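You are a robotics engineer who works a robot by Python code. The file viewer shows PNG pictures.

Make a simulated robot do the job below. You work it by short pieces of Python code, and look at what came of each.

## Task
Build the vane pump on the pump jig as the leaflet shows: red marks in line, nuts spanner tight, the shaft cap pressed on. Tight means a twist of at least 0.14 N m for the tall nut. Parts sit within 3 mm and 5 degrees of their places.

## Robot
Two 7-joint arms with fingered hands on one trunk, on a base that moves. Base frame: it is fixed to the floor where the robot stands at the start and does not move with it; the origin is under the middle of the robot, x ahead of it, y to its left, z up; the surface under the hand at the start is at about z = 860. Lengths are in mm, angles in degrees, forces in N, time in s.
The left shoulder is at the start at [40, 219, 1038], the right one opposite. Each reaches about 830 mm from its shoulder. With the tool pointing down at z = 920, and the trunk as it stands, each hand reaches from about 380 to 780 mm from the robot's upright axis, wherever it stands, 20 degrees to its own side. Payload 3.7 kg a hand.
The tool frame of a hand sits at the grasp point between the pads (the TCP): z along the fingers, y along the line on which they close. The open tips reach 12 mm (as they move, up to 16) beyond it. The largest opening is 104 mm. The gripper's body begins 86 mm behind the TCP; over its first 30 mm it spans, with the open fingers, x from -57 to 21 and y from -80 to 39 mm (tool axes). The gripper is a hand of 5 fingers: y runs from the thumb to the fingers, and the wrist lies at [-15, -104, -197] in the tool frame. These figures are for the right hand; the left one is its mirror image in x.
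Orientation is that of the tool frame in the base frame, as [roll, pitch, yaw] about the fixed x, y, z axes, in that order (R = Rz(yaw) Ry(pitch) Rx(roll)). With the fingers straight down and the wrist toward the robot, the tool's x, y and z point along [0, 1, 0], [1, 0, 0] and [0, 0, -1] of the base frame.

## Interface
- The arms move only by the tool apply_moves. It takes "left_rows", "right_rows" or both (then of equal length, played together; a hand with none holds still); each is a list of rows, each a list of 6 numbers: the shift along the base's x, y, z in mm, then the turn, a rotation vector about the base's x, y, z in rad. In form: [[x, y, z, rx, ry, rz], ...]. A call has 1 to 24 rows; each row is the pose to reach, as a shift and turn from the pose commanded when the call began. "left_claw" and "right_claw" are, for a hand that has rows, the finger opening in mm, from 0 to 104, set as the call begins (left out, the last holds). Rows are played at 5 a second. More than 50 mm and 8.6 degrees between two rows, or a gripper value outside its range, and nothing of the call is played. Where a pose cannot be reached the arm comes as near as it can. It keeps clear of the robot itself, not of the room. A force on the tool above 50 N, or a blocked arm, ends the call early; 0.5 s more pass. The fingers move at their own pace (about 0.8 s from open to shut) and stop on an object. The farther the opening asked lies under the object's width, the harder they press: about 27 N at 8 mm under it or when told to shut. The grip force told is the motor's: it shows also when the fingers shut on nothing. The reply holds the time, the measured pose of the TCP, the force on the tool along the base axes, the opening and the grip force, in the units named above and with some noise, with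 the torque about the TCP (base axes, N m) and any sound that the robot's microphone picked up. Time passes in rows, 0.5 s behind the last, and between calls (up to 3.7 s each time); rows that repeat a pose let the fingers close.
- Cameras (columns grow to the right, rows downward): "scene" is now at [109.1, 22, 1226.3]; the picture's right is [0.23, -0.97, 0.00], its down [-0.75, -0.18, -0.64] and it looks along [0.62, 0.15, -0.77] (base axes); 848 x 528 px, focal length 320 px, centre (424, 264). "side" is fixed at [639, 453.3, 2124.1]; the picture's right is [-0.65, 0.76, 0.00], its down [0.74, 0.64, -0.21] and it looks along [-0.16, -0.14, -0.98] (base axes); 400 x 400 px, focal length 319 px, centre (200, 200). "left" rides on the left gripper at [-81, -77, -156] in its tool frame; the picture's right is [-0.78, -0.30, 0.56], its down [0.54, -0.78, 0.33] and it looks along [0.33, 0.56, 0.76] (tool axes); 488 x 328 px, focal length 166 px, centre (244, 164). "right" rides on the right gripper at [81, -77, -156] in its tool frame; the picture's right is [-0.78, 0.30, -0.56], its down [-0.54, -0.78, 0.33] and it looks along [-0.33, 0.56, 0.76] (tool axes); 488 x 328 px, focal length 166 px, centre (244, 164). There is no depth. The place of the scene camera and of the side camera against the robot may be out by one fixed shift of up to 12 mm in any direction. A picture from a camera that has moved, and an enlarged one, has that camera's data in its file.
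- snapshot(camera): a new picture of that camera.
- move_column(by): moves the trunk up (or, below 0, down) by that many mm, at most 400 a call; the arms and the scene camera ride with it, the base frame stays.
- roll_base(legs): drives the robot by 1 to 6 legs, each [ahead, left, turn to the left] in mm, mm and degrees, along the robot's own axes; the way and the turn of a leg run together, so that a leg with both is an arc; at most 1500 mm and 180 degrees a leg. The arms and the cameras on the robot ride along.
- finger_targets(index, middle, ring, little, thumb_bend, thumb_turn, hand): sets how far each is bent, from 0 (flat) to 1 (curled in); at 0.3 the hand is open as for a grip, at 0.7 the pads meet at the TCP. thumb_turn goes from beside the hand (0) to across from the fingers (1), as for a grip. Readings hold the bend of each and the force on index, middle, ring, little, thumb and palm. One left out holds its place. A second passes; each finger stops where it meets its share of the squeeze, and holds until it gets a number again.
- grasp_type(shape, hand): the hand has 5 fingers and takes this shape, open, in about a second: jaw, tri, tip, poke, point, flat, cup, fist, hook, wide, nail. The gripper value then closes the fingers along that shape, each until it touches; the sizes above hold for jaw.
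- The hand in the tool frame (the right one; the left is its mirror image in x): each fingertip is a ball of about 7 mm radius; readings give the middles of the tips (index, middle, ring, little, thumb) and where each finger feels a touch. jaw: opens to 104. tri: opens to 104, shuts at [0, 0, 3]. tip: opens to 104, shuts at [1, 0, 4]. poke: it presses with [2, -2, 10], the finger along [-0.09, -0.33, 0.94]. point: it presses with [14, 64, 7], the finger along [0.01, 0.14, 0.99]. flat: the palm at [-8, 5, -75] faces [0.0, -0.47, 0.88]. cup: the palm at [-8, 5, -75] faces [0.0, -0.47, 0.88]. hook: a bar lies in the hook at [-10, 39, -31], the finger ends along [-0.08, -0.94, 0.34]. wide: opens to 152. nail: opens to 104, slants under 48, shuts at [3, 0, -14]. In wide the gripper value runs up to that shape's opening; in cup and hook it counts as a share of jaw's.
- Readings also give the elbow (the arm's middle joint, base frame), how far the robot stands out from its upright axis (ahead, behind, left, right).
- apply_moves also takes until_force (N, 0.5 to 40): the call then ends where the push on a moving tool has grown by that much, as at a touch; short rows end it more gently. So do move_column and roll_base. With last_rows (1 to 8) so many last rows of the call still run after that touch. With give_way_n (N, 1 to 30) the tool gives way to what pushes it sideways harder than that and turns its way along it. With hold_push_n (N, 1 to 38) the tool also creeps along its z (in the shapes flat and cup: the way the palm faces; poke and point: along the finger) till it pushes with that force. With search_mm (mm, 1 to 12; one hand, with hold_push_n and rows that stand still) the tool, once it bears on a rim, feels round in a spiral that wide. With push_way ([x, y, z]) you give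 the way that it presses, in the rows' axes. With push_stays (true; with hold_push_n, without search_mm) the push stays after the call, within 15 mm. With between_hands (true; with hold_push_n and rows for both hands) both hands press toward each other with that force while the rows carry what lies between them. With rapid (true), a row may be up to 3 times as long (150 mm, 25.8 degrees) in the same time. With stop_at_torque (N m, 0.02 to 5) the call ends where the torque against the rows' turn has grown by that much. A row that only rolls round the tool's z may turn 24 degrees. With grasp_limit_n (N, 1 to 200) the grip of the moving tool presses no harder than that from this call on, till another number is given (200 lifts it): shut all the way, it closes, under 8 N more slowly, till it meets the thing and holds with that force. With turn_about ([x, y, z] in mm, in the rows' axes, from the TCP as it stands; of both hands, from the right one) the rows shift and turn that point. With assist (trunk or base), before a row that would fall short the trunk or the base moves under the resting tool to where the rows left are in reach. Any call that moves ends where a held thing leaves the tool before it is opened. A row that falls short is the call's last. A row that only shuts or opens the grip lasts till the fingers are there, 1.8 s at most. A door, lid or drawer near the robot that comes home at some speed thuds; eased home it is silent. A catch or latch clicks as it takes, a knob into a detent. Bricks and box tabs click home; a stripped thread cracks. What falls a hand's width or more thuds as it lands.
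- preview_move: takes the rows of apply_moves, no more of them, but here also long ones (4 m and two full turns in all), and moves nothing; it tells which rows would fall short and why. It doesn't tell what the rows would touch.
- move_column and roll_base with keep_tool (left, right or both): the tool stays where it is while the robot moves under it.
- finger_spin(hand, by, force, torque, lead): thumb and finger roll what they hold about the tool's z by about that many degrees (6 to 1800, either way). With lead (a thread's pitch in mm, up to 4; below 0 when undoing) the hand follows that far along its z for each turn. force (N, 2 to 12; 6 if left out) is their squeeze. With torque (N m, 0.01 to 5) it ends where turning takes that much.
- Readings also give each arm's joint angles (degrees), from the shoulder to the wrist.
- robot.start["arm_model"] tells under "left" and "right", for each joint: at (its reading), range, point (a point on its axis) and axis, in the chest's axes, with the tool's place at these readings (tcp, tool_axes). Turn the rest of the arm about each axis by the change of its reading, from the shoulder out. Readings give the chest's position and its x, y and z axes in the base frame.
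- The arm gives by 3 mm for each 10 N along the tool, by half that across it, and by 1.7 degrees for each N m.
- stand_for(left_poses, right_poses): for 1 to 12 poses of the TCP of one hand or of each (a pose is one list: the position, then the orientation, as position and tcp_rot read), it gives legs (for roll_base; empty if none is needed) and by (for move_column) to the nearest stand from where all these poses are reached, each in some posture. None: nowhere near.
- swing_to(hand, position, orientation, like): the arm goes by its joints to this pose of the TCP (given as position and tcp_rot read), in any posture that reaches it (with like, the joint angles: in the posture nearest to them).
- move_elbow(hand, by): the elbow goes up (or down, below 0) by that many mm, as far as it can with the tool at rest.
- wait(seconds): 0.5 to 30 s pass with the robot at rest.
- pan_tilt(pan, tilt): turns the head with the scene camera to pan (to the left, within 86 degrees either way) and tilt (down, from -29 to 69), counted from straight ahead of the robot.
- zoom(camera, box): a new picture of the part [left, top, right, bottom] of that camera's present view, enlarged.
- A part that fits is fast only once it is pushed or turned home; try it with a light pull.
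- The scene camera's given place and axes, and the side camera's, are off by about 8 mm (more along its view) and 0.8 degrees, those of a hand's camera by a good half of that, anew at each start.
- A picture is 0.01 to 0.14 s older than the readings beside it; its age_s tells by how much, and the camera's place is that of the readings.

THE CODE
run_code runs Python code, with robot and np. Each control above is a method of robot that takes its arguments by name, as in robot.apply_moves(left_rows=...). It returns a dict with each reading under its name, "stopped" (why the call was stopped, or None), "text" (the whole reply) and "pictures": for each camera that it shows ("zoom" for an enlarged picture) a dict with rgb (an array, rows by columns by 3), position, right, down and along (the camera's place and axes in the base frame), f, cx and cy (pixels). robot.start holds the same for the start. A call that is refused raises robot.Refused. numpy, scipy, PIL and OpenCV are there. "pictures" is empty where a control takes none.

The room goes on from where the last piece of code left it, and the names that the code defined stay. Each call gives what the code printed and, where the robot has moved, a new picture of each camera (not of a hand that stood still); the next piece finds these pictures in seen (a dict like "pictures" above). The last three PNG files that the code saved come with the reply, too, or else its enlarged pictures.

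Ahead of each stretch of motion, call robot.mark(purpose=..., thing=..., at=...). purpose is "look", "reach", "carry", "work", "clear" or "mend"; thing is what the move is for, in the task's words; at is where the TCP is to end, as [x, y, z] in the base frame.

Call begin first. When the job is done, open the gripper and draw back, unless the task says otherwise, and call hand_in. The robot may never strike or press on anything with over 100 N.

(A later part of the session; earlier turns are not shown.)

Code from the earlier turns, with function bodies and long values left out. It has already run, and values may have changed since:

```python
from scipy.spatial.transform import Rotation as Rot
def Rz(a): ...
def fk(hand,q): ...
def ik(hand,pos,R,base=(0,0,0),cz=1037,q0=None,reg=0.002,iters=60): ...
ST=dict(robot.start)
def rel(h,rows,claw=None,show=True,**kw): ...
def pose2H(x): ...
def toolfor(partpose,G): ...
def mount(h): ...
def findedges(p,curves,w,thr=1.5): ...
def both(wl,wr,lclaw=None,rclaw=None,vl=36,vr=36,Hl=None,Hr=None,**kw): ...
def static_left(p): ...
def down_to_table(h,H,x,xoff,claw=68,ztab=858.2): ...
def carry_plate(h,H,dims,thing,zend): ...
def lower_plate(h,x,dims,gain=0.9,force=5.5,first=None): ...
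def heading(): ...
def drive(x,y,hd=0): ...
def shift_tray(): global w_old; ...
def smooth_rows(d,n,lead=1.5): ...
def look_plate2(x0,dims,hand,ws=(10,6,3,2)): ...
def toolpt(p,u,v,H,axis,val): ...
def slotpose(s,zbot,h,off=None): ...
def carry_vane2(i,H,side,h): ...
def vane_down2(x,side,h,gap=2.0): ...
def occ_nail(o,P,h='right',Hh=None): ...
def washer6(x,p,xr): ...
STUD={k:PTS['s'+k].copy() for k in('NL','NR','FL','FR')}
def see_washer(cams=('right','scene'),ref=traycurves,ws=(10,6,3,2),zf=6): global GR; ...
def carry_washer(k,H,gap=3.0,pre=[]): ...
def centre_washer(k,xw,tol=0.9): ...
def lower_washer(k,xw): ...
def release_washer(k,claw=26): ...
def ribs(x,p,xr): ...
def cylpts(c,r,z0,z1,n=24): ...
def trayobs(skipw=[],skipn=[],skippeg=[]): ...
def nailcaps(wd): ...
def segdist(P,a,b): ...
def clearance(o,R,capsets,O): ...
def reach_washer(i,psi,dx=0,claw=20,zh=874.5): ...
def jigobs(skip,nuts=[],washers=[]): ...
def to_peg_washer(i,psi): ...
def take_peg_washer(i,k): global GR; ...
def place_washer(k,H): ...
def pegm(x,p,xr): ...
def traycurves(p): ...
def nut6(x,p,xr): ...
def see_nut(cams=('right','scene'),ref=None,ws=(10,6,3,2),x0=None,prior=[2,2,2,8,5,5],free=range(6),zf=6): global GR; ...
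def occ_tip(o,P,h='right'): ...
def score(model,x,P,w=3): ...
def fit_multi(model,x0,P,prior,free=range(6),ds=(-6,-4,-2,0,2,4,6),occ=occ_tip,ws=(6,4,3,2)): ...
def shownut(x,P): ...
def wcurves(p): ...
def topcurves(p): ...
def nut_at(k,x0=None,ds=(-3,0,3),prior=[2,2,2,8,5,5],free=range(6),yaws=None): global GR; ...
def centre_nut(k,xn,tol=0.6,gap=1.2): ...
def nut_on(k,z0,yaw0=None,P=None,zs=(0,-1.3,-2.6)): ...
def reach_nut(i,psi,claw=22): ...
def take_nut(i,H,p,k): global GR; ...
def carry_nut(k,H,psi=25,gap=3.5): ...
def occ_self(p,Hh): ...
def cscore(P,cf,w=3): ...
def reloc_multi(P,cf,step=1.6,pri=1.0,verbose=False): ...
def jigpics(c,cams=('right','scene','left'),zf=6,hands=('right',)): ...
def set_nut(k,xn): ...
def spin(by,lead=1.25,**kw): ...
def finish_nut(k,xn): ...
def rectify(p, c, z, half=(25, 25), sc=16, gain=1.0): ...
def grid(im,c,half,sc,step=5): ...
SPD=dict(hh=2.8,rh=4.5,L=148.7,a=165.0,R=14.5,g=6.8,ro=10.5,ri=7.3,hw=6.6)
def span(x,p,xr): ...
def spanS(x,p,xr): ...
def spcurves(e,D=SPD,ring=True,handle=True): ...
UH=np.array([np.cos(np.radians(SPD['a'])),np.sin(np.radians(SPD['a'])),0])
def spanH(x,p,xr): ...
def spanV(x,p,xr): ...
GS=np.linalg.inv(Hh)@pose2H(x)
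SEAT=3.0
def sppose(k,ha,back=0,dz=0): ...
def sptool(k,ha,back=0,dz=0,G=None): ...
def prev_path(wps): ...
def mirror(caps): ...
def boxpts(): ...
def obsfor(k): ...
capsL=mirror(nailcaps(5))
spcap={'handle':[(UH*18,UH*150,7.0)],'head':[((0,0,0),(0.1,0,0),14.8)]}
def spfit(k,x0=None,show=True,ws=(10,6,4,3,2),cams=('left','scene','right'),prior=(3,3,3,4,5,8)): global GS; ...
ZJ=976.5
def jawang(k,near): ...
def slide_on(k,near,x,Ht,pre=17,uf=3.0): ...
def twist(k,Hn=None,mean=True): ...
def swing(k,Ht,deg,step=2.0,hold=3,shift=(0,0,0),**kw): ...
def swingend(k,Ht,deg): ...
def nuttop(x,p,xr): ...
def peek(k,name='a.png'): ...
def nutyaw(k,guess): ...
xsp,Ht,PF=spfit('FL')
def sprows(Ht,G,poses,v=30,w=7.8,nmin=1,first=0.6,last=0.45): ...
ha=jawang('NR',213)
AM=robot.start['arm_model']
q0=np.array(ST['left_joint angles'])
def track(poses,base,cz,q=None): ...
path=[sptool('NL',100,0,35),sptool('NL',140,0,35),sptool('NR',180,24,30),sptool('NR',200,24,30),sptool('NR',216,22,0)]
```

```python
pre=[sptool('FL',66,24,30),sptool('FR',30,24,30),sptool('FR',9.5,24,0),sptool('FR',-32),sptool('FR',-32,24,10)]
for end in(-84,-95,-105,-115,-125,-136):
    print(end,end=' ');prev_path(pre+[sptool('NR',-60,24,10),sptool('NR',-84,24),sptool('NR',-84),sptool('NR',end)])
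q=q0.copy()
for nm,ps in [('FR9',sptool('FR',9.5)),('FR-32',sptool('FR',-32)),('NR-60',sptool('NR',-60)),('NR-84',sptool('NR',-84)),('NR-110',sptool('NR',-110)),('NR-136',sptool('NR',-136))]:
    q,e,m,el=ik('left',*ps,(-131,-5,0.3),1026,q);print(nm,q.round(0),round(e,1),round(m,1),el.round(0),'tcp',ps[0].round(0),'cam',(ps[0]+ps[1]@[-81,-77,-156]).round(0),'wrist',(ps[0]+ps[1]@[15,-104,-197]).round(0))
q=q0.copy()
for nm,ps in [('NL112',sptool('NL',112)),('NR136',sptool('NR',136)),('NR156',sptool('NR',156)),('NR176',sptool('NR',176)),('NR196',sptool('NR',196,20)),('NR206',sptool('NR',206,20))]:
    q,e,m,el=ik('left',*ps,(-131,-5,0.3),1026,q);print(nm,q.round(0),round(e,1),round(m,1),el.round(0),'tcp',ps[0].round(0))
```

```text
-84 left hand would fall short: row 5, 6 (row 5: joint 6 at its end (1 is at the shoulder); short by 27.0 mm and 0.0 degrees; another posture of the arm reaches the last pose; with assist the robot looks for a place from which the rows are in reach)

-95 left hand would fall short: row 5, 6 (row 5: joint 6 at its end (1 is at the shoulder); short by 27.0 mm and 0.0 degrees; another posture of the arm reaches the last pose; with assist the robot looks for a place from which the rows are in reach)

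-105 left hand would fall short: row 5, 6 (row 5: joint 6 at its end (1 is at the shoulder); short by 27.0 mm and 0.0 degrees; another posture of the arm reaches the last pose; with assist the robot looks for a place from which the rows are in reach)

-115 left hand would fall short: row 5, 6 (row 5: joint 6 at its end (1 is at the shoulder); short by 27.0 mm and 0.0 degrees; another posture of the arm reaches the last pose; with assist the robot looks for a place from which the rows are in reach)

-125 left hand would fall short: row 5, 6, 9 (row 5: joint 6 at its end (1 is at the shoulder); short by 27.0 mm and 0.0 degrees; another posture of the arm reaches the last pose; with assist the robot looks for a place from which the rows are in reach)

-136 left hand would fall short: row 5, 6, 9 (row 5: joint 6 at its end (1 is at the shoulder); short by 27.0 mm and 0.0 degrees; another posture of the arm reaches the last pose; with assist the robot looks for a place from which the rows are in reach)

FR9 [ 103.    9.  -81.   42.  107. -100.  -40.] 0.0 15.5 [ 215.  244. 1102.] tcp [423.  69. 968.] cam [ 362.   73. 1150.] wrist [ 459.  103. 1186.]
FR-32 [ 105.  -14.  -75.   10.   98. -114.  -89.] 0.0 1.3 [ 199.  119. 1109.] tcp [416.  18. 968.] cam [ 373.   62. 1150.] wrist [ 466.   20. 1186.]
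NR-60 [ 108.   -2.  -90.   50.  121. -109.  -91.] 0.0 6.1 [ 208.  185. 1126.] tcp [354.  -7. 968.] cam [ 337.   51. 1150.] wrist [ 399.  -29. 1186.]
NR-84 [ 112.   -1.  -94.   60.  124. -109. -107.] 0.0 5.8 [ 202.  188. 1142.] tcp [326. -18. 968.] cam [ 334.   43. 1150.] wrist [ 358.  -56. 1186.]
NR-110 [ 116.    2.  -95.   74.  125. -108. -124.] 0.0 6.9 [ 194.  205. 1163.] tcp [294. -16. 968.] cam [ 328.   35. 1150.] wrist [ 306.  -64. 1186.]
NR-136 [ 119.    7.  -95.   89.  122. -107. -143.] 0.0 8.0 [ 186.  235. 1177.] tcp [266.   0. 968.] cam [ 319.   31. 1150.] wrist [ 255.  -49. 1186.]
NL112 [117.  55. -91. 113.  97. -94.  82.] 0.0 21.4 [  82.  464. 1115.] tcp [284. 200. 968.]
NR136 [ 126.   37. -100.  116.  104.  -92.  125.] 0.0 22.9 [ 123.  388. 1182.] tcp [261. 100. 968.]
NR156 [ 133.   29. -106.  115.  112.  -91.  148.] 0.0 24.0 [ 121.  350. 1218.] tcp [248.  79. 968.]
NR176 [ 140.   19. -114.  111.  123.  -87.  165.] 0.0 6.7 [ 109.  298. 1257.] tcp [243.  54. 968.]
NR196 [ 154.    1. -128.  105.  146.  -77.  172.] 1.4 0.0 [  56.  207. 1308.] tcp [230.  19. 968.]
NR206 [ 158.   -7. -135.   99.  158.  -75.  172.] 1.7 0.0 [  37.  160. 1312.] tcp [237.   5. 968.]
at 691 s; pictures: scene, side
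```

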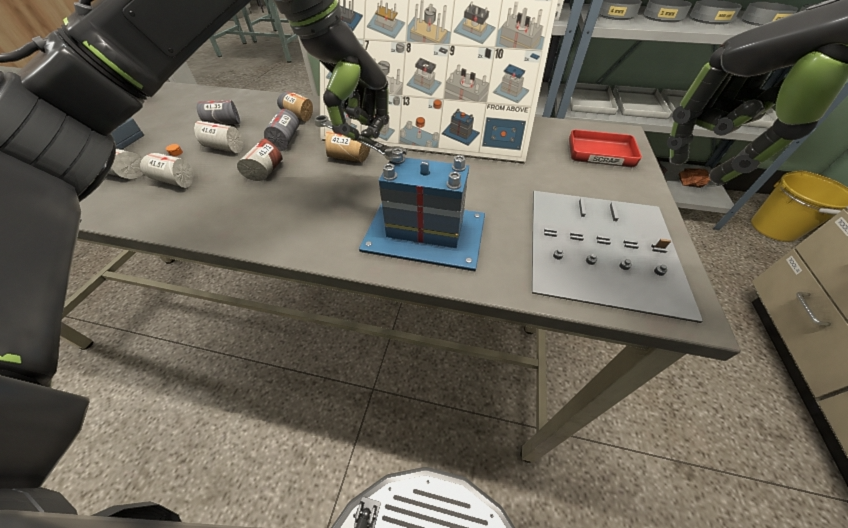

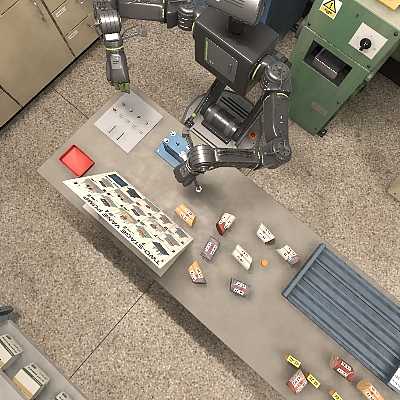

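```python
pre=[sptool('FL',66,24,30),sptool('FR',30,24,30),sptool('NR',-20,24,30),sptool('NR',-60,24,10),sptool('NR',-84,24),sptool('NR',-84)]
for end in(-118,-122,-128,-138):
    print(end,end=' ');prev_path(pre+[sptool('NR',-100),sptool('NR',end)])
def camgap(q,base,cz):
    t,R,pts,ax=fk('left',q);cam=t+R@np.array([-81,-77,-156.]);return segdist(cam[None],pts[3],pts[5])[0]
jobs=[('FR',9.5,22),('FR',-34,22),('NR',-84,22),('NR',-110,0),('NR',-138,0),('NR',-138,22)]
for base in((-131,-5,0.3),(-80,-5,0.3),(-131,-65,0.3),(-80,-65,0.3),(-80,55,0.3)):
    for cz in(1026,1076,1126,1176):
        q=q0.copy();o=[]
        for k,a,b in jobs:
            q,e,m,el=ik('left',*sptool(k,a,b),base,cz,q);o.append(f'{k}{a:.0f}: e{e:.0f} m{m:.0f} q4 {q[3]:.0f} cg{camgap(q,base,cz):.0f}')
        print(base,cz,' | '.join(o))
```

```text
-118 left hand would fall short: row 8 (row 8: joint 5, 7 at its end (1 is at the shoulder); short by 4.0 mm and 26.0 degrees; another posture of the arm reaches the last pose; with assist the robot looks for a place from which the rows are in reach)

-122 left hand would fall short: row 8 (row 8: joint 5, 7 at its end (1 is at the shoulder); short by 3.0 mm and 23.0 degrees; another posture of the arm reaches the last pose; with assist the robot looks for a place from which the rows are in reach)

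-128 left hand would fall short: row 8 (row 8: joint 5, 7 at its end (1 is at the shoulder); short by 2.0 mm and 18.0 degrees; another posture of the arm reaches the last pose; with assist the robot looks for a place from which the rows are in reach)

-138 left hand would fall short: row 8 (row 8: joint 5, 7 at its end (1 is at the shoulder); short by 2.0 mm and 7.0 degrees; another posture of the arm reaches the last pose; with assist the robot looks for a place from which the rows are in reach)

(-131, -5, 0.3) 1026 FR10: e0 m13 q4 29 cg65 | FR-34: e21 m2 q4 4 cg18 | NR-84: e197 m0 q4 2 cg105 | NR-110: e222 m0 q4 2 cg107 | NR-138: e320 m0 q4 2 cg107 | NR-138: e353 m0 q4 2 cg108
(-131, -5, 0.3) 1076 FR10: e0 m18 q4 38 cg73 | FR-34: e9 m7 q4 21 cg17 | NR-84: e0 m9 q4 58 cg42 | NR-110: e0 m11 q4 79 cg64 | NR-138: e0 m12 q4 94 cg88 | NR-138: e0 m13 q4 93 cg85
(-131, -5, 0.3) 1126 FR10: e0 m22 q4 43 cg77 | FR-34: e4 m3 q4 5 cg30 | NR-84: e223 m0 q4 2 cg107 | NR-110: e437 m0 q4 2 cg107 | NR-138: e731 m0 q4 2 cg107 | NR-138: e723 m0 q4 2 cg107
(-131, -5, 0.3) 1176 FR10: e0 m26 q4 45 cg80 | FR-34: e1 m6 q4 8 cg37 | NR-84: e0 m16 q4 62 cg48 | NR-110: e0 m18 q4 82 cg67 | NR-138: e0 m20 q4 98 cg89 | NR-138: e0 m20 q4 97 cg86
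(-80, -5, 0.3) 1026 FR10: e0 m18 q4 58 cg86 | FR-34: e0 m8 q4 40 cg25 | NR-84: e0 m9 q4 69 cg28 | NR-110: e0 m10 q4 86 cg52 | NR-138: e0 m10 q4 100 cg79 | NR-138: e0 m11 q4 99 cg76
(-80, -5, 0.3) 1076 FR10: e0 m23 q4 63 cg90 | FR-34: e0 m13 q4 47 cg34 | NR-84: e0 m13 q4 74 cg32 | NR-110: e0 m15 q4 90 cg54 | NR-138: e0 m15 q4 104 cg79 | NR-138: e0 m15 q4 103 cg76
(-80, -5, 0.3) 1126 FR10: e0 m26 q4 66 cg92 | FR-34: e0 m17 q4 51 cg41 | NR-84: e0 m17 q4 77 cg38 | NR-110: e0 m18 q4 93 cg56 | NR-138: e0 m19 q4 107 cg80 | NR-138: e0 m19 q4 106 cg77
(-80, -5, 0.3) 1176 FR10: e0 m29 q4 68 cg93 | FR-34: e0 m21 q4 53 cg46 | NR-84: e0 m20 q4 78 cg43 | NR-110: e0 m21 q4 94 cg59 | NR-138: e0 m22 q4 108 cg81 | NR-138: e0 m22 q4 107 cg78
(-131, -65, 0.3) 1026 FR10: e0 m12 q4 35 cg61 | FR-34: e5 m0 q4 5 cg26 | NR-84: e246 m0 q4 2 cg107 | NR-110: e271 m0 q4 2 cg107 | NR-138: e389 m0 q4 2 cg107 | NR-138: e415 m0 q4 2 cg107
(-131, -65, 0.3) 1076 FR10: e0 m17 q4 43 cg68 | FR-34: e0 m6 q4 24 cg17 | NR-84: e0 m11 q4 69 cg43 | NR-110: e0 m12 q4 88 cg67 | NR-138: e0 m13 q4 103 cg90 | NR-138: e0 m13 q4 103 cg88
(-131, -65, 0.3) 1126 FR10: e0 m21 q4 47 cg73 | FR-34: e0 m11 q4 32 cg25 | NR-84: e0 m15 q4 72 cg46 | NR-110: e0 m16 q4 91 cg68 | NR-138: e0 m17 q4 105 cg90 | NR-138: e0 m17 q4 105 cg88
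(-131, -65, 0.3) 1176 FR10: e0 m25 q4 49 cg75 | FR-34: e0 m16 q4 34 cg32 | NR-84: e0 m18 q4 73 cg50 | NR-110: e0 m19 q4 92 cg70 | NR-138: e0 m20 q4 106 cg91 | NR-138: e0 m21 q4 106 cg88
(-80, -65, 0.3) 1026 FR10: e0 m17 q4 62 cg81 | FR-34: e0 m9 q4 51 cg25 | NR-84: e0 m10 q4 80 cg30 | NR-110: e0 m11 q4 96 cg56 | NR-138: e0 m10 q4 109 cg82 | NR-138: e0 m11 q4 108 cg79
(-80, -65, 0.3) 1076 FR10: e0 m21 q4 66 cg85 | FR-34: e0 m14 q4 57 cg33 | NR-84: e0 m14 q4 84 cg35 | NR-110: e0 m15 q4 100 cg57 | NR-138: e0 m15 q4 113 cg82 | NR-138: e0 m16 q4 112 cg79
(-80, -65, 0.3) 1126 FR10: e0 m25 q4 69 cg87 | FR-34: e0 m18 q4 60 cg40 | NR-84: e0 m18 q4 87 cg40 | NR-110: e0 m19 q4 102 cg59 | NR-138: e0 m19 q4 115 cg83 | NR-138: e0 m20 q4 115 cg80
(-80, -65, 0.3) 1176 FR10: e0 m28 q4 71 cg89 | FR-34: e0 m21 q4 61 cg45 | NR-84: e0 m21 q4 88 cg45 | NR-110: e0 m22 q4 103 cg62 | NR-138: e0 m22 q4 117 cg83 | NR-138: e0 m23 q4 116 cg80
(-80, 55, 0.3) 1026 FR10: e0 m19 q4 52 cg89 | FR-34: e0 m4 q4 15 cg11 | NR-84: e0 m6 q4 54 cg27 | NR-110: e0 m9 q4 74 cg51 | NR-138: e0 m10 q4 89 cg78 | NR-138: e0 m10 q4 87 cg76
(-80, 55, 0.3) 1076 FR10: e0 m23 q4 57 cg92 | FR-34: e0 m11 q4 31 cg28 | NR-84: e0 m11 q4 60 cg31 | NR-110: e0 m13 q4 79 cg52 | NR-138: e0 m14 q4 93 cg78 | NR-138: e0 m14 q4 92 cg76
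(-80, 55, 0.3) 1126 FR10: e0 m27 q4 61 cg95 | FR-34: e0 m14 q4 37 cg37 | NR-84: e0 m12 q4 63 cg36 | NR-110: e0 m17 q4 82 cg55 | NR-138: e0 m18 q4 96 cg78 | NR-138: e0 m17 q4 94 cg76
(-80, 55, 0.3) 1176 FR10: e0 m30 q4 62 cg96 | FR-34: e0 m14 q4 39 cg43 | NR-84: e0 m13 q4 64 cg41 | NR-110: e0 m17 q4 83 cg57 | NR-138: e0 m20 q4 97 cg79 | NR-138: e0 m17 q4 95 cg77
at 691 s; pictures: scene, side
```

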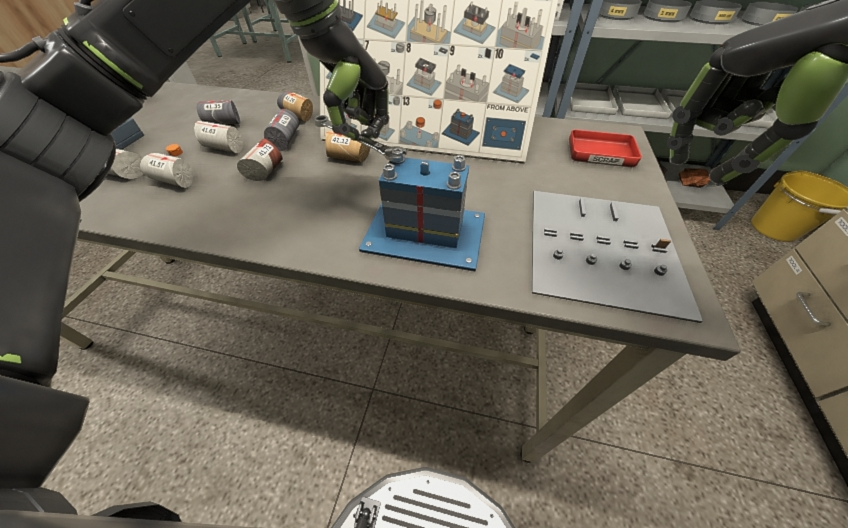

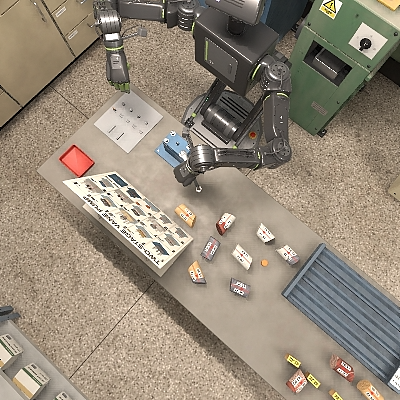

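```python
for base in((-131,-105,0.3),(-131,-155,0.3),(-131,-205,0.3),(-131,-255,0.3),(-131,-155,15)):
    for cz in(976,1026):
        q,e,m,el=track(path,base,cz);print(base,cz,q.round(0),'e',round(e,1),'m',round(m,1),el.round(0))
O=obsfor('FR');O2={n:v for n,v in O.items() if n!='cover'}
for dz in(0,1.5):
    for b in(24,16,8,0):
        p,R=sptool('FR',69.5,b,dz);sp=sppose('FR',69.5,b,dz);print(dz,b,clearance(p,R,[capsL],O),clearance(sp[:3],Rz(sp[3]),[spcap],O2))
O=obsfor('NR')
for a in(146,142,138,134): print(a,clearance(*sptool('NR',a),[capsL],O))
q=q0.copy()
for a in(69.5,50,28,9.5,-10,-32):
    q,e,m,el=ik('left',*sptool('FR',a,10),(-131,-5,0.3),1026,q);print(a,q.round(0),round(m),round(camgap(q,0,0)))
```

```text
(-131, -105, 0.3) 976 [ 163.    4. -142.  101.  156.  -83.  172.] e 1.9 m 0.0 [  14.  124. 1276.]
(-131, -105, 0.3) 1026 [ 162.    0. -145.  107.  157.  -73.  172.] e 1.6 m 0.0 [  23.  104. 1322.]
(-131, -155, 0.3) 976 [ 163.   13. -143.  106.  149.  -84.  172.] e 2.4 m 0.0 [  12.  124. 1270.]
(-131, -155, 0.3) 1026 [ 162.    9. -147.  111.  149.  -74.  172.] e 4.4 m 0.0 [  22.  104. 1321.]
(-131, -205, 0.3) 976 [ 163.   23. -143.  109.  140.  -88.  172.] e 3.9 m 0.0 [  11.  129. 1254.]
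(-131, -205, 0.3) 1026 [ 161.   20. -147.  115.  140.  -77.  172.] e 12.4 m 0.0 [  20.  112. 1307.]
(-131, -255, 0.3) 976 [ 160.   36. -139.  110.  131.  -95.  172.] e 6.7 m 0.0 [  11.  139. 1221.]
(-131, -255, 0.3) 1026 [ 160.   33. -147.  116.  130.  -84.  172.] e 10.4 m 0.0 [  17.  127. 1276.]
(-131, -155, 15) 976 [ 150.    7. -125.   93.  142.  -90.  172.] e 1.5 m 0.0 [   8.  129. 1245.]
(-131, -155, 15) 1026 [ 150.    3. -131.   99.  143.  -80.  172.] e 2.1 m 0.0 [  15.  114. 1295.]
0 24 (7.7, 'thumb', 'nutFL') (5.7, 'head', 'shaft')
0 16 (3.4, 'thumb', 'nutFL') (9.3, 'handle', 'nutFL')
0 8 (1.6, 'thumb', 'nutFL') (11.5, 'handle', 'nutFL')
0 0 (2.4, 'thumb', 'nutFL') (13.6, 'handle', 'nutFL')
1.5 24 (8.3, 'thumb', 'nutFL') (5.7, 'head', 'shaft')
1.5 16 (4.4, 'thumb', 'nutFL') (9.3, 'handle', 'nutFL')
1.5 8 (2.8, 'thumb', 'nutFL') (11.5, 'handle', 'nutFL')
1.5 0 (3.7, 'thumb', 'nutFL') (13.6, 'handle', 'nutFL')
146 (23.1, 'index', 'nutNL')
142 (17.6, 'index', 'nutNL')
138 (12.3, 'index', 'nutNL')
134 (7.2, 'index', 'nutNL')
69.5 [106.  35. -85.  83. 100. -88.  32.] 27 108
50 [105.  28. -84.  70. 104. -89.   7.] 26 108
28 [103.  17. -83.  53. 107. -94. -21.] 21 97
9.5 [ 103.    7.  -81.   37.  107. -100.  -43.] 15 72
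-10 [ 104.  -10.  -73.   10.   96. -109.  -72.] 6 25
-32 [ 103.  -11.  -72.   17.   96. -113.  -85.] 2 7
at 691 s; pictures: none, as the robot has not moved
```

```python
def sppose(k,ha,back=0,dz=0,pitch=0):
    yaw=ha-SPD['a'];d=np.array([np.cos(np.radians(yaw)),np.sin(np.radians(yaw))])
    c=np.array(STUD[k][:2])-d*(SEAT+back);rv=pitch*np.array([-d[1],d[0]])
    return np.array([c[0],c[1],ZJ+dz,yaw,rv[0],rv[1]])
def sptool(k,ha,back=0,dz=0,G=None,pitch=0): return toolfor(sppose(k,ha,back,dz,pitch),GS if G is None else G)
def rowsfor(Ht,G,poses):
    out=[]
    for q in poses:
        p,R=toolfor(q,G);out.append([float(a) for a in [*(p-Ht[:3,3]),*Rot.from_matrix(R@Ht[:3,:3].T).as_rotvec()]])
    return out
def offposes(x,ease=1.6):
    "ease back about the nut, then slide off along the jaw"
    yaw=x[3]+ease;d=np.array([np.cos(np.radians(yaw)),np.sin(np.radians(yaw)),0])
    return [np.r_[x[:3]-d*b+[0,0,u],yaw,x[4:6]] for b,u in((0.3,0),(4,0),(10,0),(17,2),(20,9))]
O=obsfor('FR');O2={n:v for n,v in O.items() if n!='cover'}
for b in(22,16,8,0): print(b,clearance(*sptool('FR',69.5,b,1,pitch=3),[capsL],O))
ha=jawang('FR',68)
poses=offposes(xsp);a=poses[-1];b=sppose('FR',ha,22,1,3)
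for t,z in((0.08,993),(0.35,996),(0.65,996),(0.92,992),(1,984),(1,ZJ+1)):
    q=a+(b-a)*t;q[2]=z;poses.append(q)
O=obsfor(None)
print([clearance(*toolfor(q,GS),[capsL],O)[0] for q in poses])
robot.mark(purpose='carry',thing='spanner to the far right tall nut',at=[float(v) for v in toolfor(b,GS)[0]])
r=rel('left',rowsfor(Ht,GS,poses))
xsp,Ht,PF=spfit('FR')
```

```text
22 (8.4, 'thumb', 'nutFL')
16 (6.3, 'thumb', 'nutFL')
8 (5.5, 'thumb', 'nutFL')
0 (6.7, 'thumb', 'nutFL')
[50.8, 54.2, 59.7, 66.6, 70.9, 67.8, 52.8, 35.7, 21.0, 12.6, 8.4]
left pos [377.8, 145.1, 971.4] rot [-158.2, 4.7, 71.0] F [1.3, 0.7, 0.2] Tq [0.0, -0.01, -0.01] w 3.0 gf 13.5 ff [14.0, 0.0, 0.1, 0.0, 14.2, 0.1]
left joints allow a turn about the tool's z of: [80.0, -100.0]
left [671, 666, 616, 603, 432, 417, 386, 350, 329] [ 1.58 -0.04  0.15 -0.02 -0.1  -0.05]
[236, 233, 230, 223, 223, 222, 128, 108, 97] [354.95  78.62 976.34 -95.56   3.58   1.04]
nut in jaw frame [25.53  0.4   1.56] handle 68.8 hand [376.94 144.13 971.84] G [-69.24   0.8    0.84] [-0.13 -0.33 -0.93]
at 693 s; pictures: scene, left, side, a.png
```

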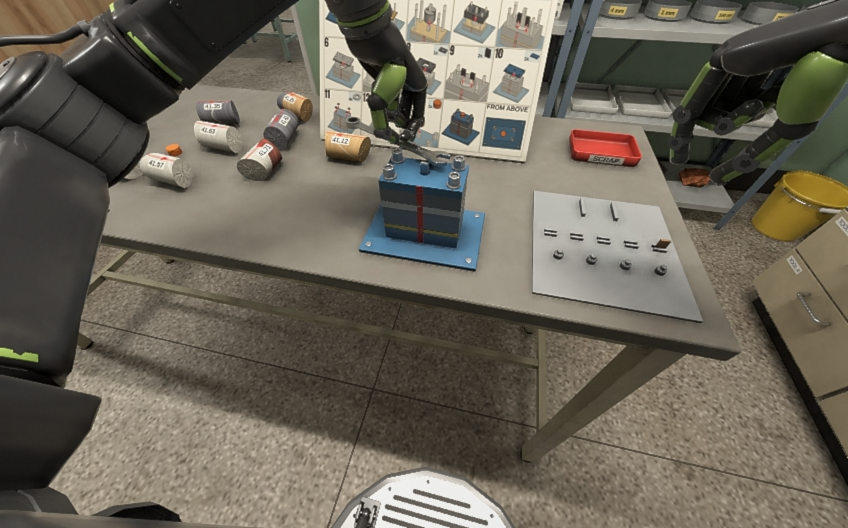

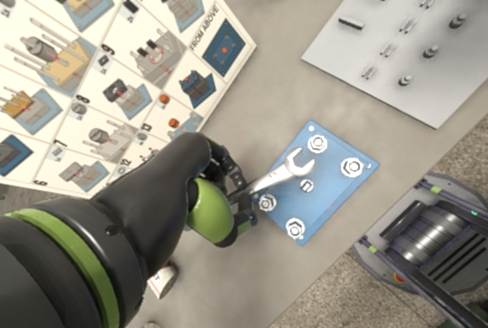

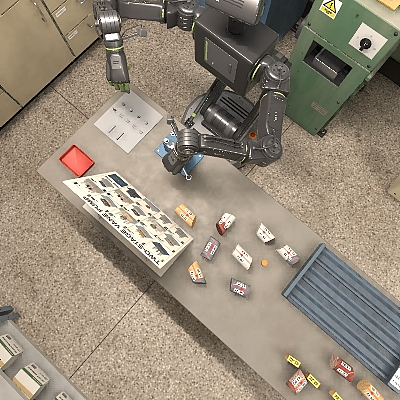

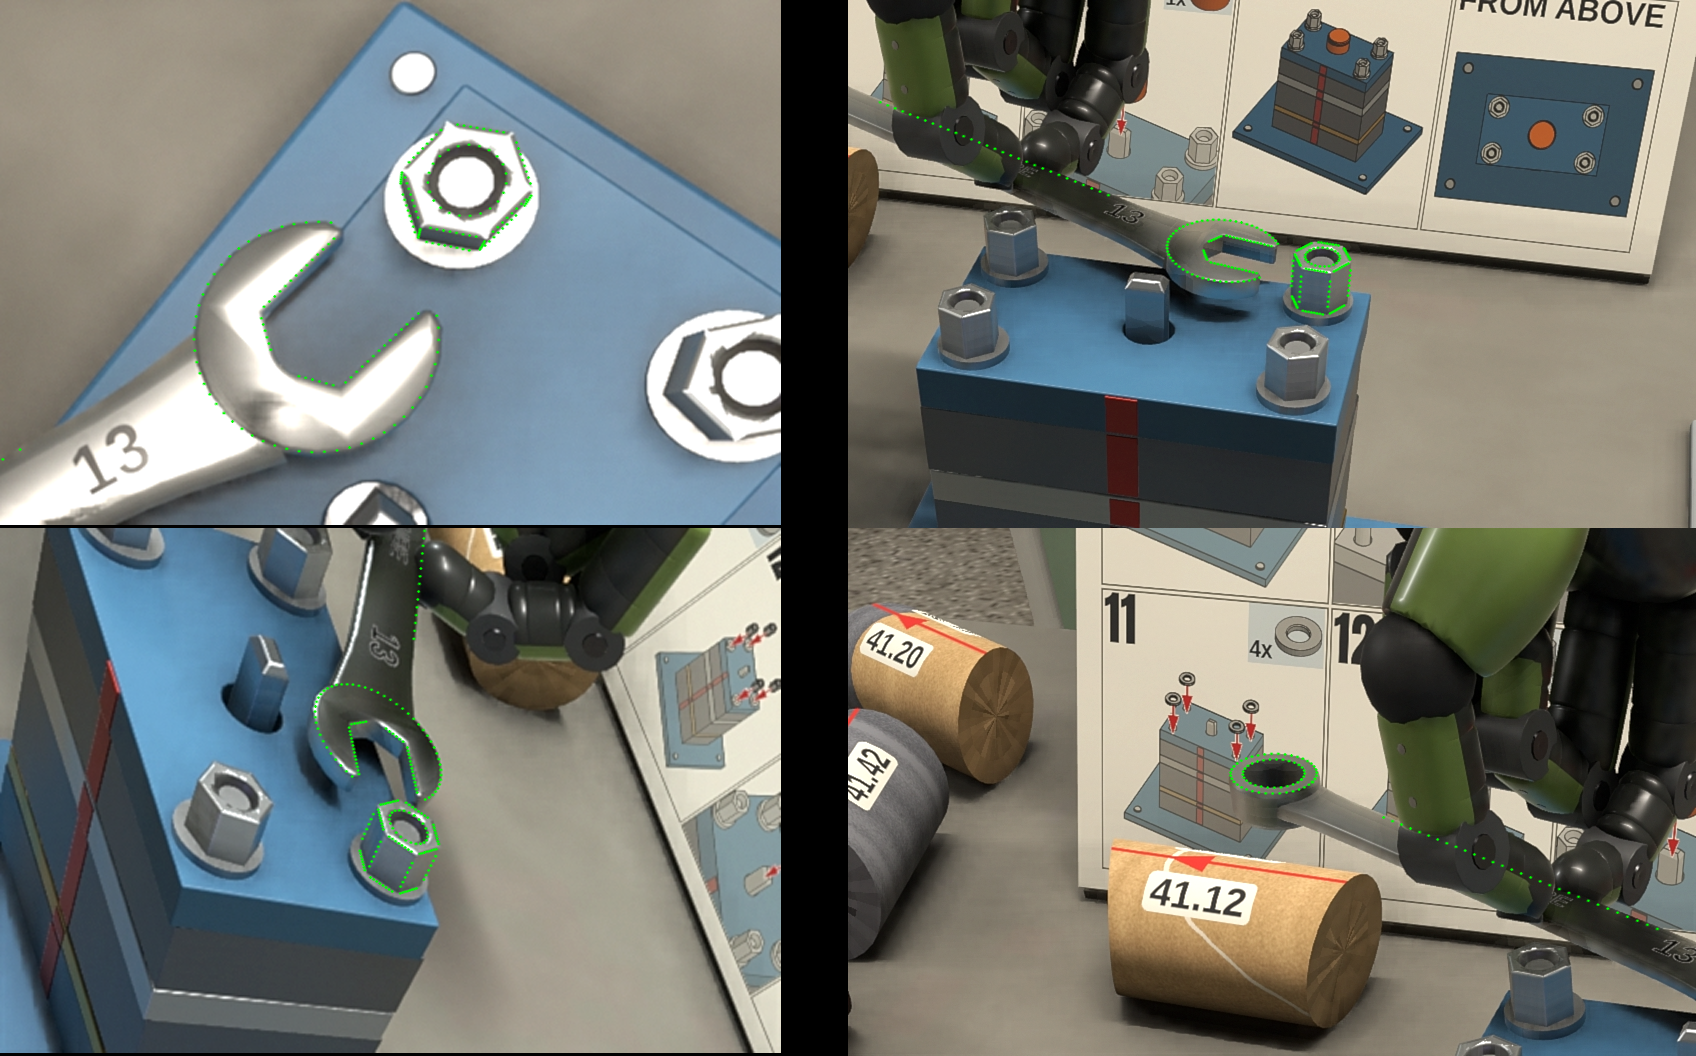

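```python
def slide_on(k,near,x,Ht,pre=17,uf=3.0,dz=0,pitch=0,end=0.0):
    ha=jawang(k,near);G=np.linalg.inv(Ht)@pose2H(x)
    rows=rowsfor(Ht,G,[sppose(k,ha,b,dz,pitch) for b in(pre,12,8,4,1.2,end)])
    return ha,rel('left',rows,until_force=uf)
robot.mark(purpose='work',thing='spanner onto the far right tall nut',at=[float(a) for a in sptool('FR',69.5,0,0.7,pitch=3)[0]])
ha,r=slide_on('FR',68,xsp,Ht,dz=0.7,pitch=3);print(ha)
xsp,Ht,PF=spfit('FR')
```

```text
left pos [375.0, 123.0, 973.8] rot [-159.6, 4.7, 71.6] F [-0.2, 0.2, -1.0] Tq [-0.01, -0.01, 0.02] w 3.0 gf 13.8 ff [14.1, 0.0, 0.0, 0.1, 14.0, 0.0]
left joints allow a turn about the tool's z of: [90.0, -100.0]
69.51713892650972
left [578, 555, 365, 356, 352, 343, 301, 289, 276] [ 1.46 -0.93 -1.08 -0.06  0.05 -0.11]
[225, 222, 221, 221, 220, 200, 181, 177, 121] [353.27  56.33 977.93 -94.5    3.    -0.29]
nut in jaw frame [ 3.22 -0.12  0.17] handle 69.9 hand [374.25 122.14 973.19] G [-69.23   0.9    0.67] [-0.13 -0.33 -0.93]
at 696 s; pictures: scene, left, side, a.png
```

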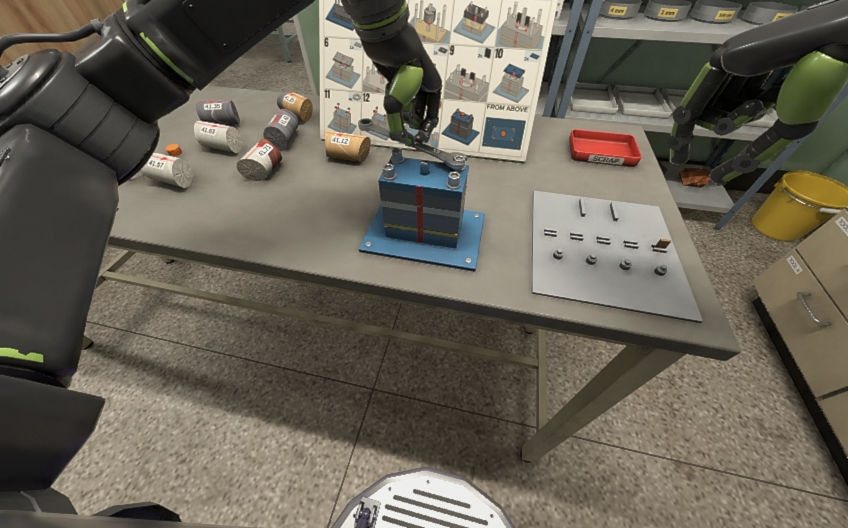

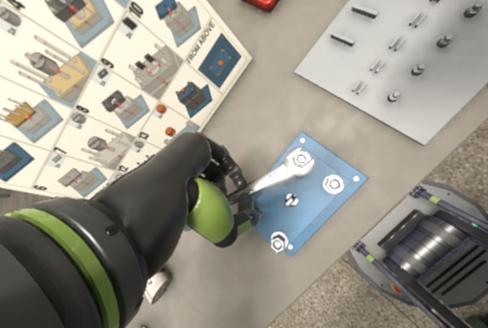

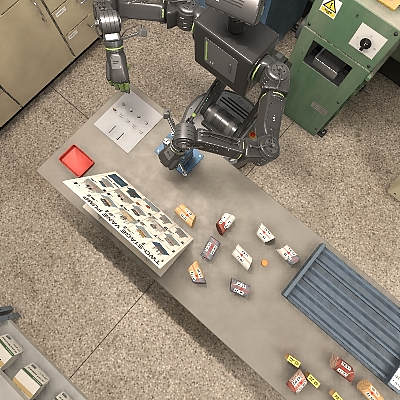

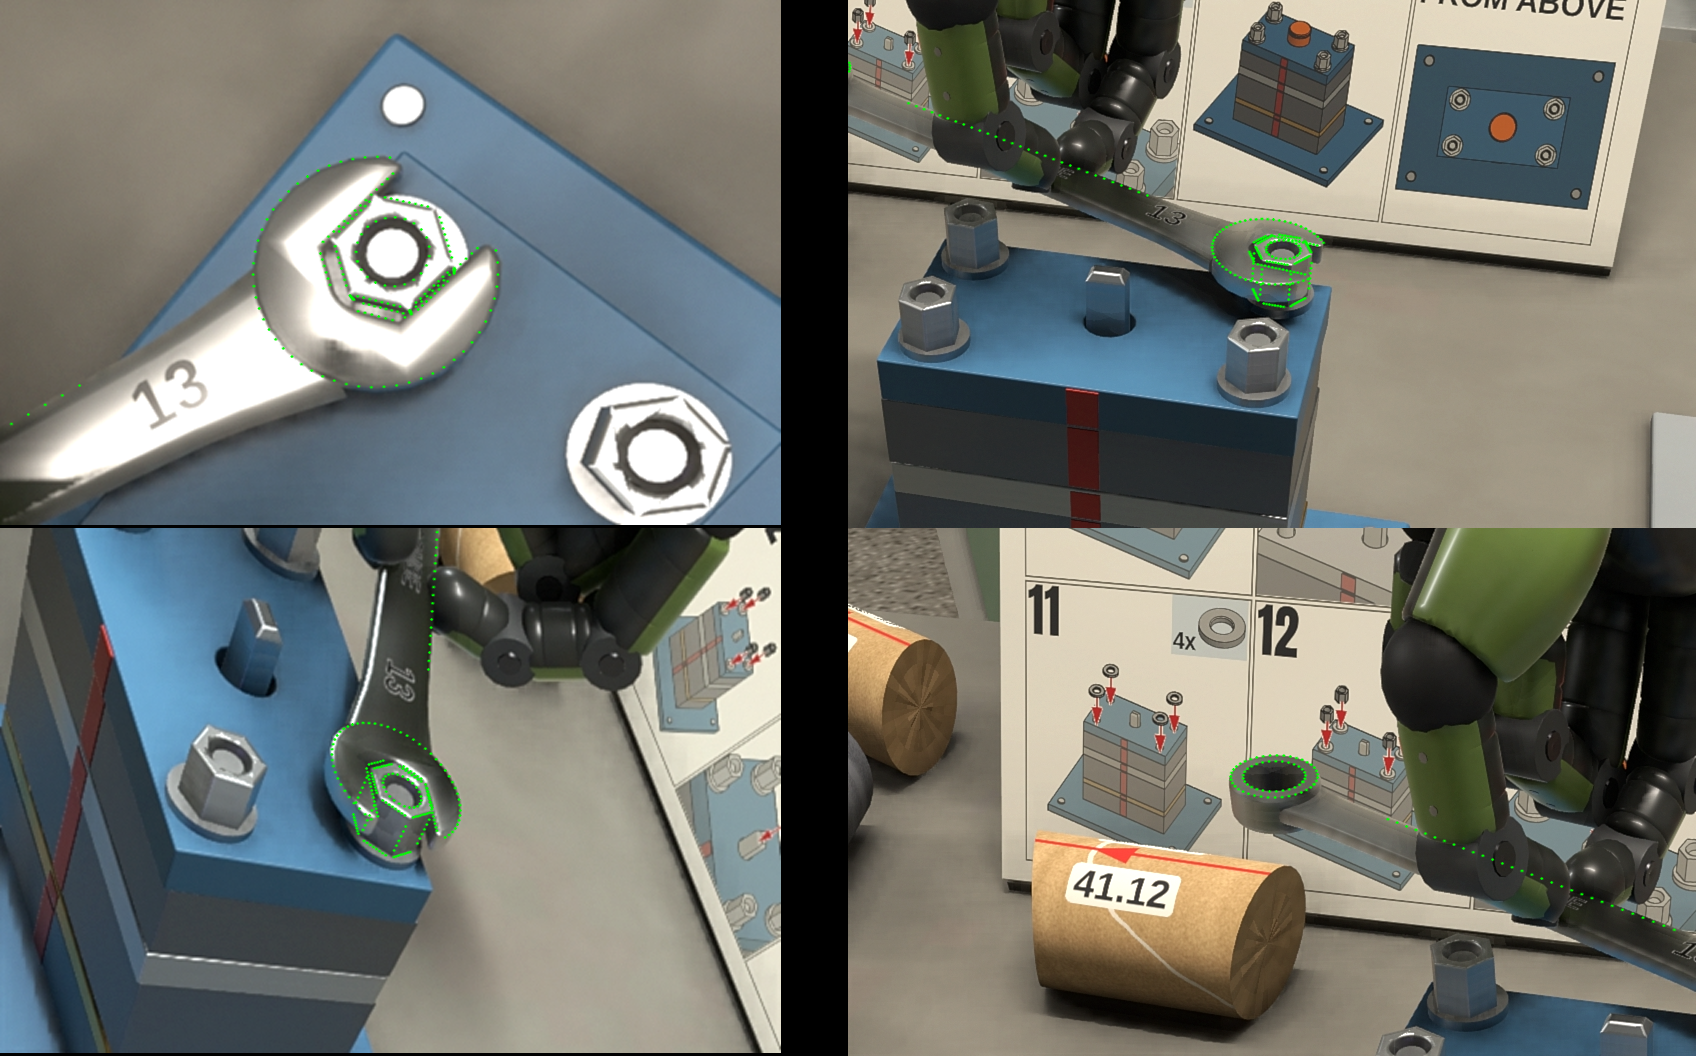

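```python
robot.mark(purpose='work',thing='tighten the far right tall nut',at=swingend('FR',Ht,40))
r=swing('FR',Ht,40,step=2.7,hold=4,stop_at_torque=0.28,until_force=4.5)
P=nutyaw('FR',17)
xsp,Ht,PF=spfit('FR')
```

```text
left pos [411.8, 96.0, 972.0] rot [-159.4, 4.7, 34.8] F [-1.2, -0.6, -0.5] Tq [-0.01, 0.01, -0.01] w 3.2 gf 14.2 ff [13.8, 0.0, 0.0, 0.0, 13.9, 0.0]
STOPPED: stopped in row 16 (left hand): the force on the tool changed by as much as was asked; the commanded pose now lies on the row's line, as far along as the tool got
left joints allow a turn about the tool's z of: [40.0, -130.0] | stopped in row 16 (left hand): the force on the tool changed by as much as was asked; the commanded pose now lies on the row's line, as far along as the tool got
r 75.2 angle 37.7 Ftan 0.26 Frad -1.32 Fz -0.5 r x F 0.019 Tz -0.01
left [496, 484, 318, 293, 279, 272, 266, 266, 209] [ 1.59 -2.17 -0.41  0.01 -0.13 -0.03]
[(95, np.float64(22.0)), (94, np.float64(21.4)), (91, np.float64(23.5)), (87, np.float64(17.2)), (72, np.float64(7.6))]
left [648, 582, 383, 356, 350, 348, 336, 300, 267] [ 1.59 -2.12 -0.32  0.02 -0.11 -0.04]
[168, 162, 148, 123, 121, 119, 106, 101, 81] [ 355.2    55.53  977.54 -129.95    3.28   -1.96]
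nut in jaw frame [ 3.32 -0.22  0.22] handle 34.4 hand [411.27  96.87 972.63] G [-69.8    1.86   0.2 ] [-0.14 -0.32 -0.94]
at 699 s; pictures: scene, left, side, a.png
```

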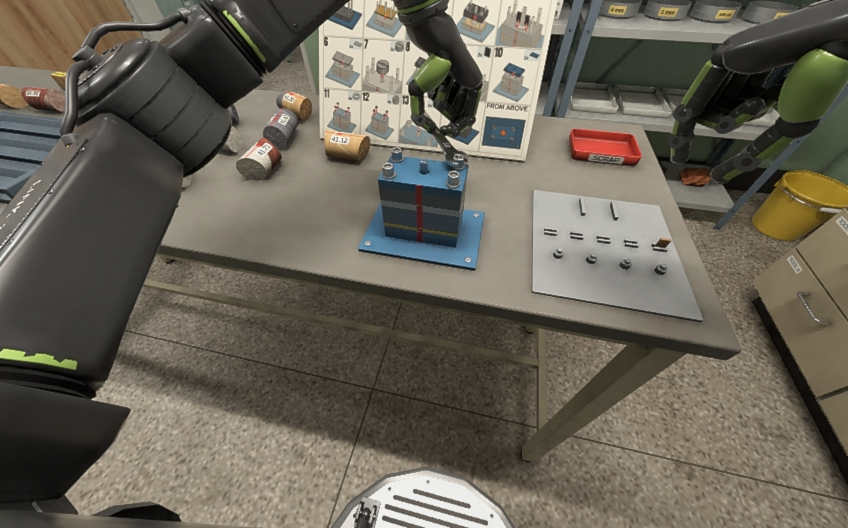

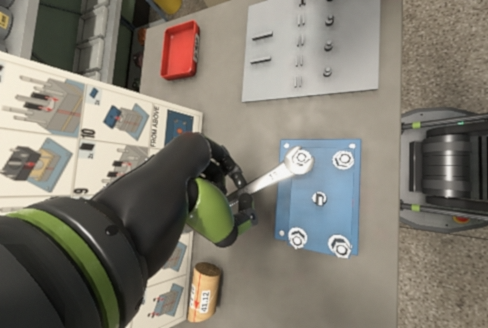

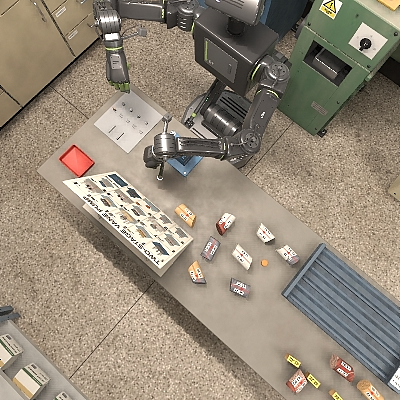

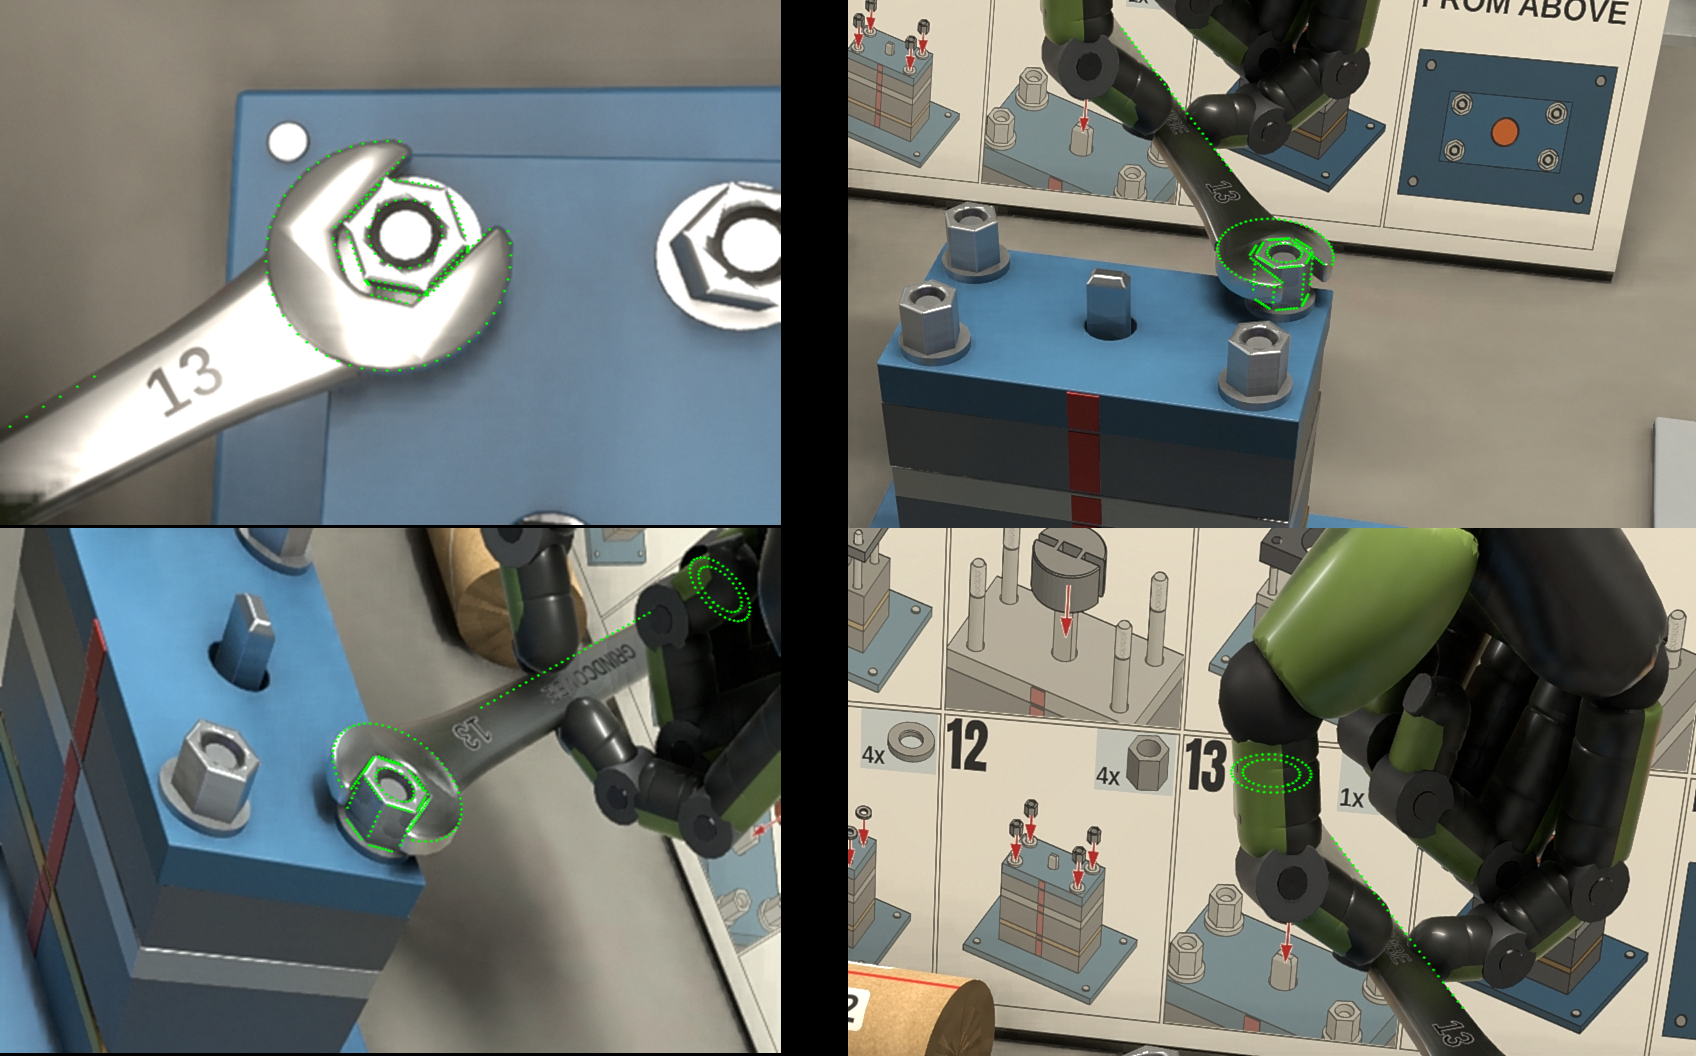

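```python
robot.mark(purpose='work',thing='tighten the far right tall nut',at=swingend('FR',Ht,7))
r=swing('FR',Ht,7,step=2,hold=4,stop_at_torque=0.33,until_force=7)
```

```text
left pos [415.9, 91.7, 971.5] rot [-159.5, 4.6, 27.9] F [-3.4, 2.8, -1.4] Tq [-0.08, -0.03, 0.05] w 3.1 gf 13.9 ff [12.1, 0.1, 0.0, 0.0, 16.1, 0.0]
left joints allow a turn about the tool's z of: [30.0, -140.0]
r 75.1 angle 31.4 Ftan 4.21 Frad -1.01 Fz -0.81 r x F 0.316 Tz 0.05
at 701 s; pictures: scene, left, side
```

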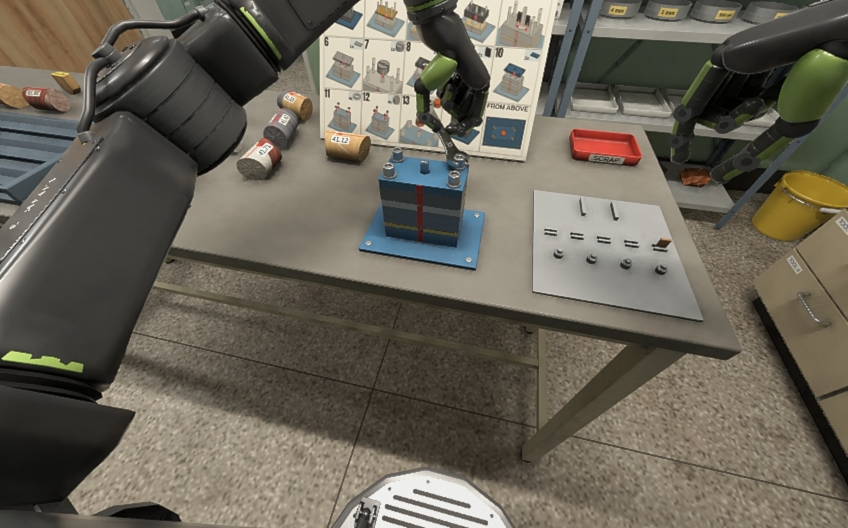

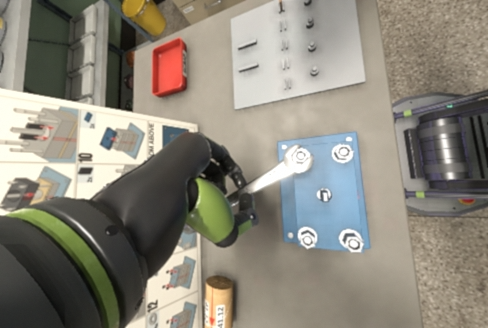

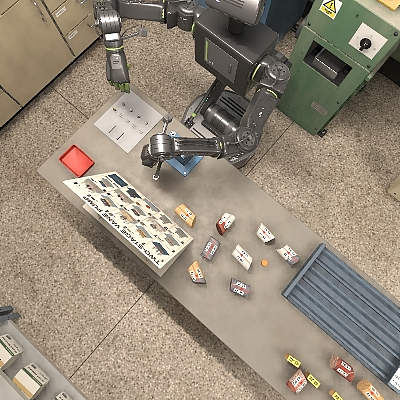

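```python
P=nutyaw('FR',19)
xsp,Ht,PF=spfit('FR',show=False)
def transit(a,b,top,n):
    out=[]
    for i in range(1,n+1):
        t=i/n;q=a+(b-a)*t;u=min(1,i/2.0,(n-i+0.9)/2.0);q[2]=a[2]+(top-a[2])*min(1,i/2.0) if i<n/2 else top-(top-995)*(1-u);out.append(q)
    for z in(b[2]+8,b[2]): q=b.copy();q[2]=z;out.append(q)
    return out
def checkposes(poses):
    O=obsfor(None);O2={n:v for n,v in O.items() if n!='cover'}
    print('fingers',[clearance(*toolfor(q,GS),[capsL],O)[0] for q in poses]);print('spanner',[clearance(q[:3],pose2H(q)[:3,:3],[{'h':[(UH*d,UH*d+[0,0,.1],3.0) for d in range(18,150,6)],'head':[((14*np.cos(t),14*np.sin(t),0),(14*np.cos(t),14*np.sin(t),.1),2.8) for t in np.radians(range(30,331,20))]}],O2)[0] for q in poses[4:]])
ha=jawang('NR',156)
poses=offposes(xsp,ease=2.2);b=sppose('NR',ha,22,1,1.5);poses+=transit(poses[-1],b,1008,16)
print(len(poses),poses[4],b);checkposes(poses)
rows=rowsfor(Ht,GS,poses);print(robot.preview_move(left_rows=rows)['text'].split('left fingertips')[0])
```

```text
left [485, 480, 477, 445, 304, 287, 259, 256, 242] [ 1.18 -1.77 -0.08 -0.12 -0.04 -0.01]
[(112, np.float64(16.9)), (104, np.float64(15.8)), (102, np.float64(17.9)), (102, np.float64(16.6)), (85, np.float64(26.3))]
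left [653, 647, 577, 533, 371, 369, 357, 355, 320] [ 1.33 -1.56  0.03 -0.08 -0.05 -0.  ]
[171, 166, 162, 161, 156, 153, 150, 127, 118] [ 355.38   55.37  977.63 -136.02    2.64   -1.85]
nut in jaw frame [ 3.34 -0.11  0.18] handle 28.4 hand [415.78  90.99 972.73] G [-70.22   3.35  -0.58] [-0.13 -0.32 -0.94]
23 [ 369.23   69.79  986.63 -133.82    2.64   -1.85] [290.13  56.69 977.5   -8.47   0.22   1.48]
fingers [43.8, 45.3, 48.2, 52.8, 57.4, 51.5, 49.3, 40.1, 32.9, 29.0, 23.1, 20.9, 19.9, 20.7, 19.5, 19.4, 23.3, 33.0, 44.1, 55.7, 65.2, 59.2, 57.4]
spanner [4.1, 12.0, 22.6, 22.7, 22.8, 22.8, 22.9, 22.9, 22.8, 22.9, 22.9, 22.9, 22.9, 22.9, 22.9, 22.3, 17.0, 5.1, 4.4]
every row is in reach
at 701 s; pictures: scene, side, 2284_zoom.png, 2285_zoom.png, 2287_zoom.png
```

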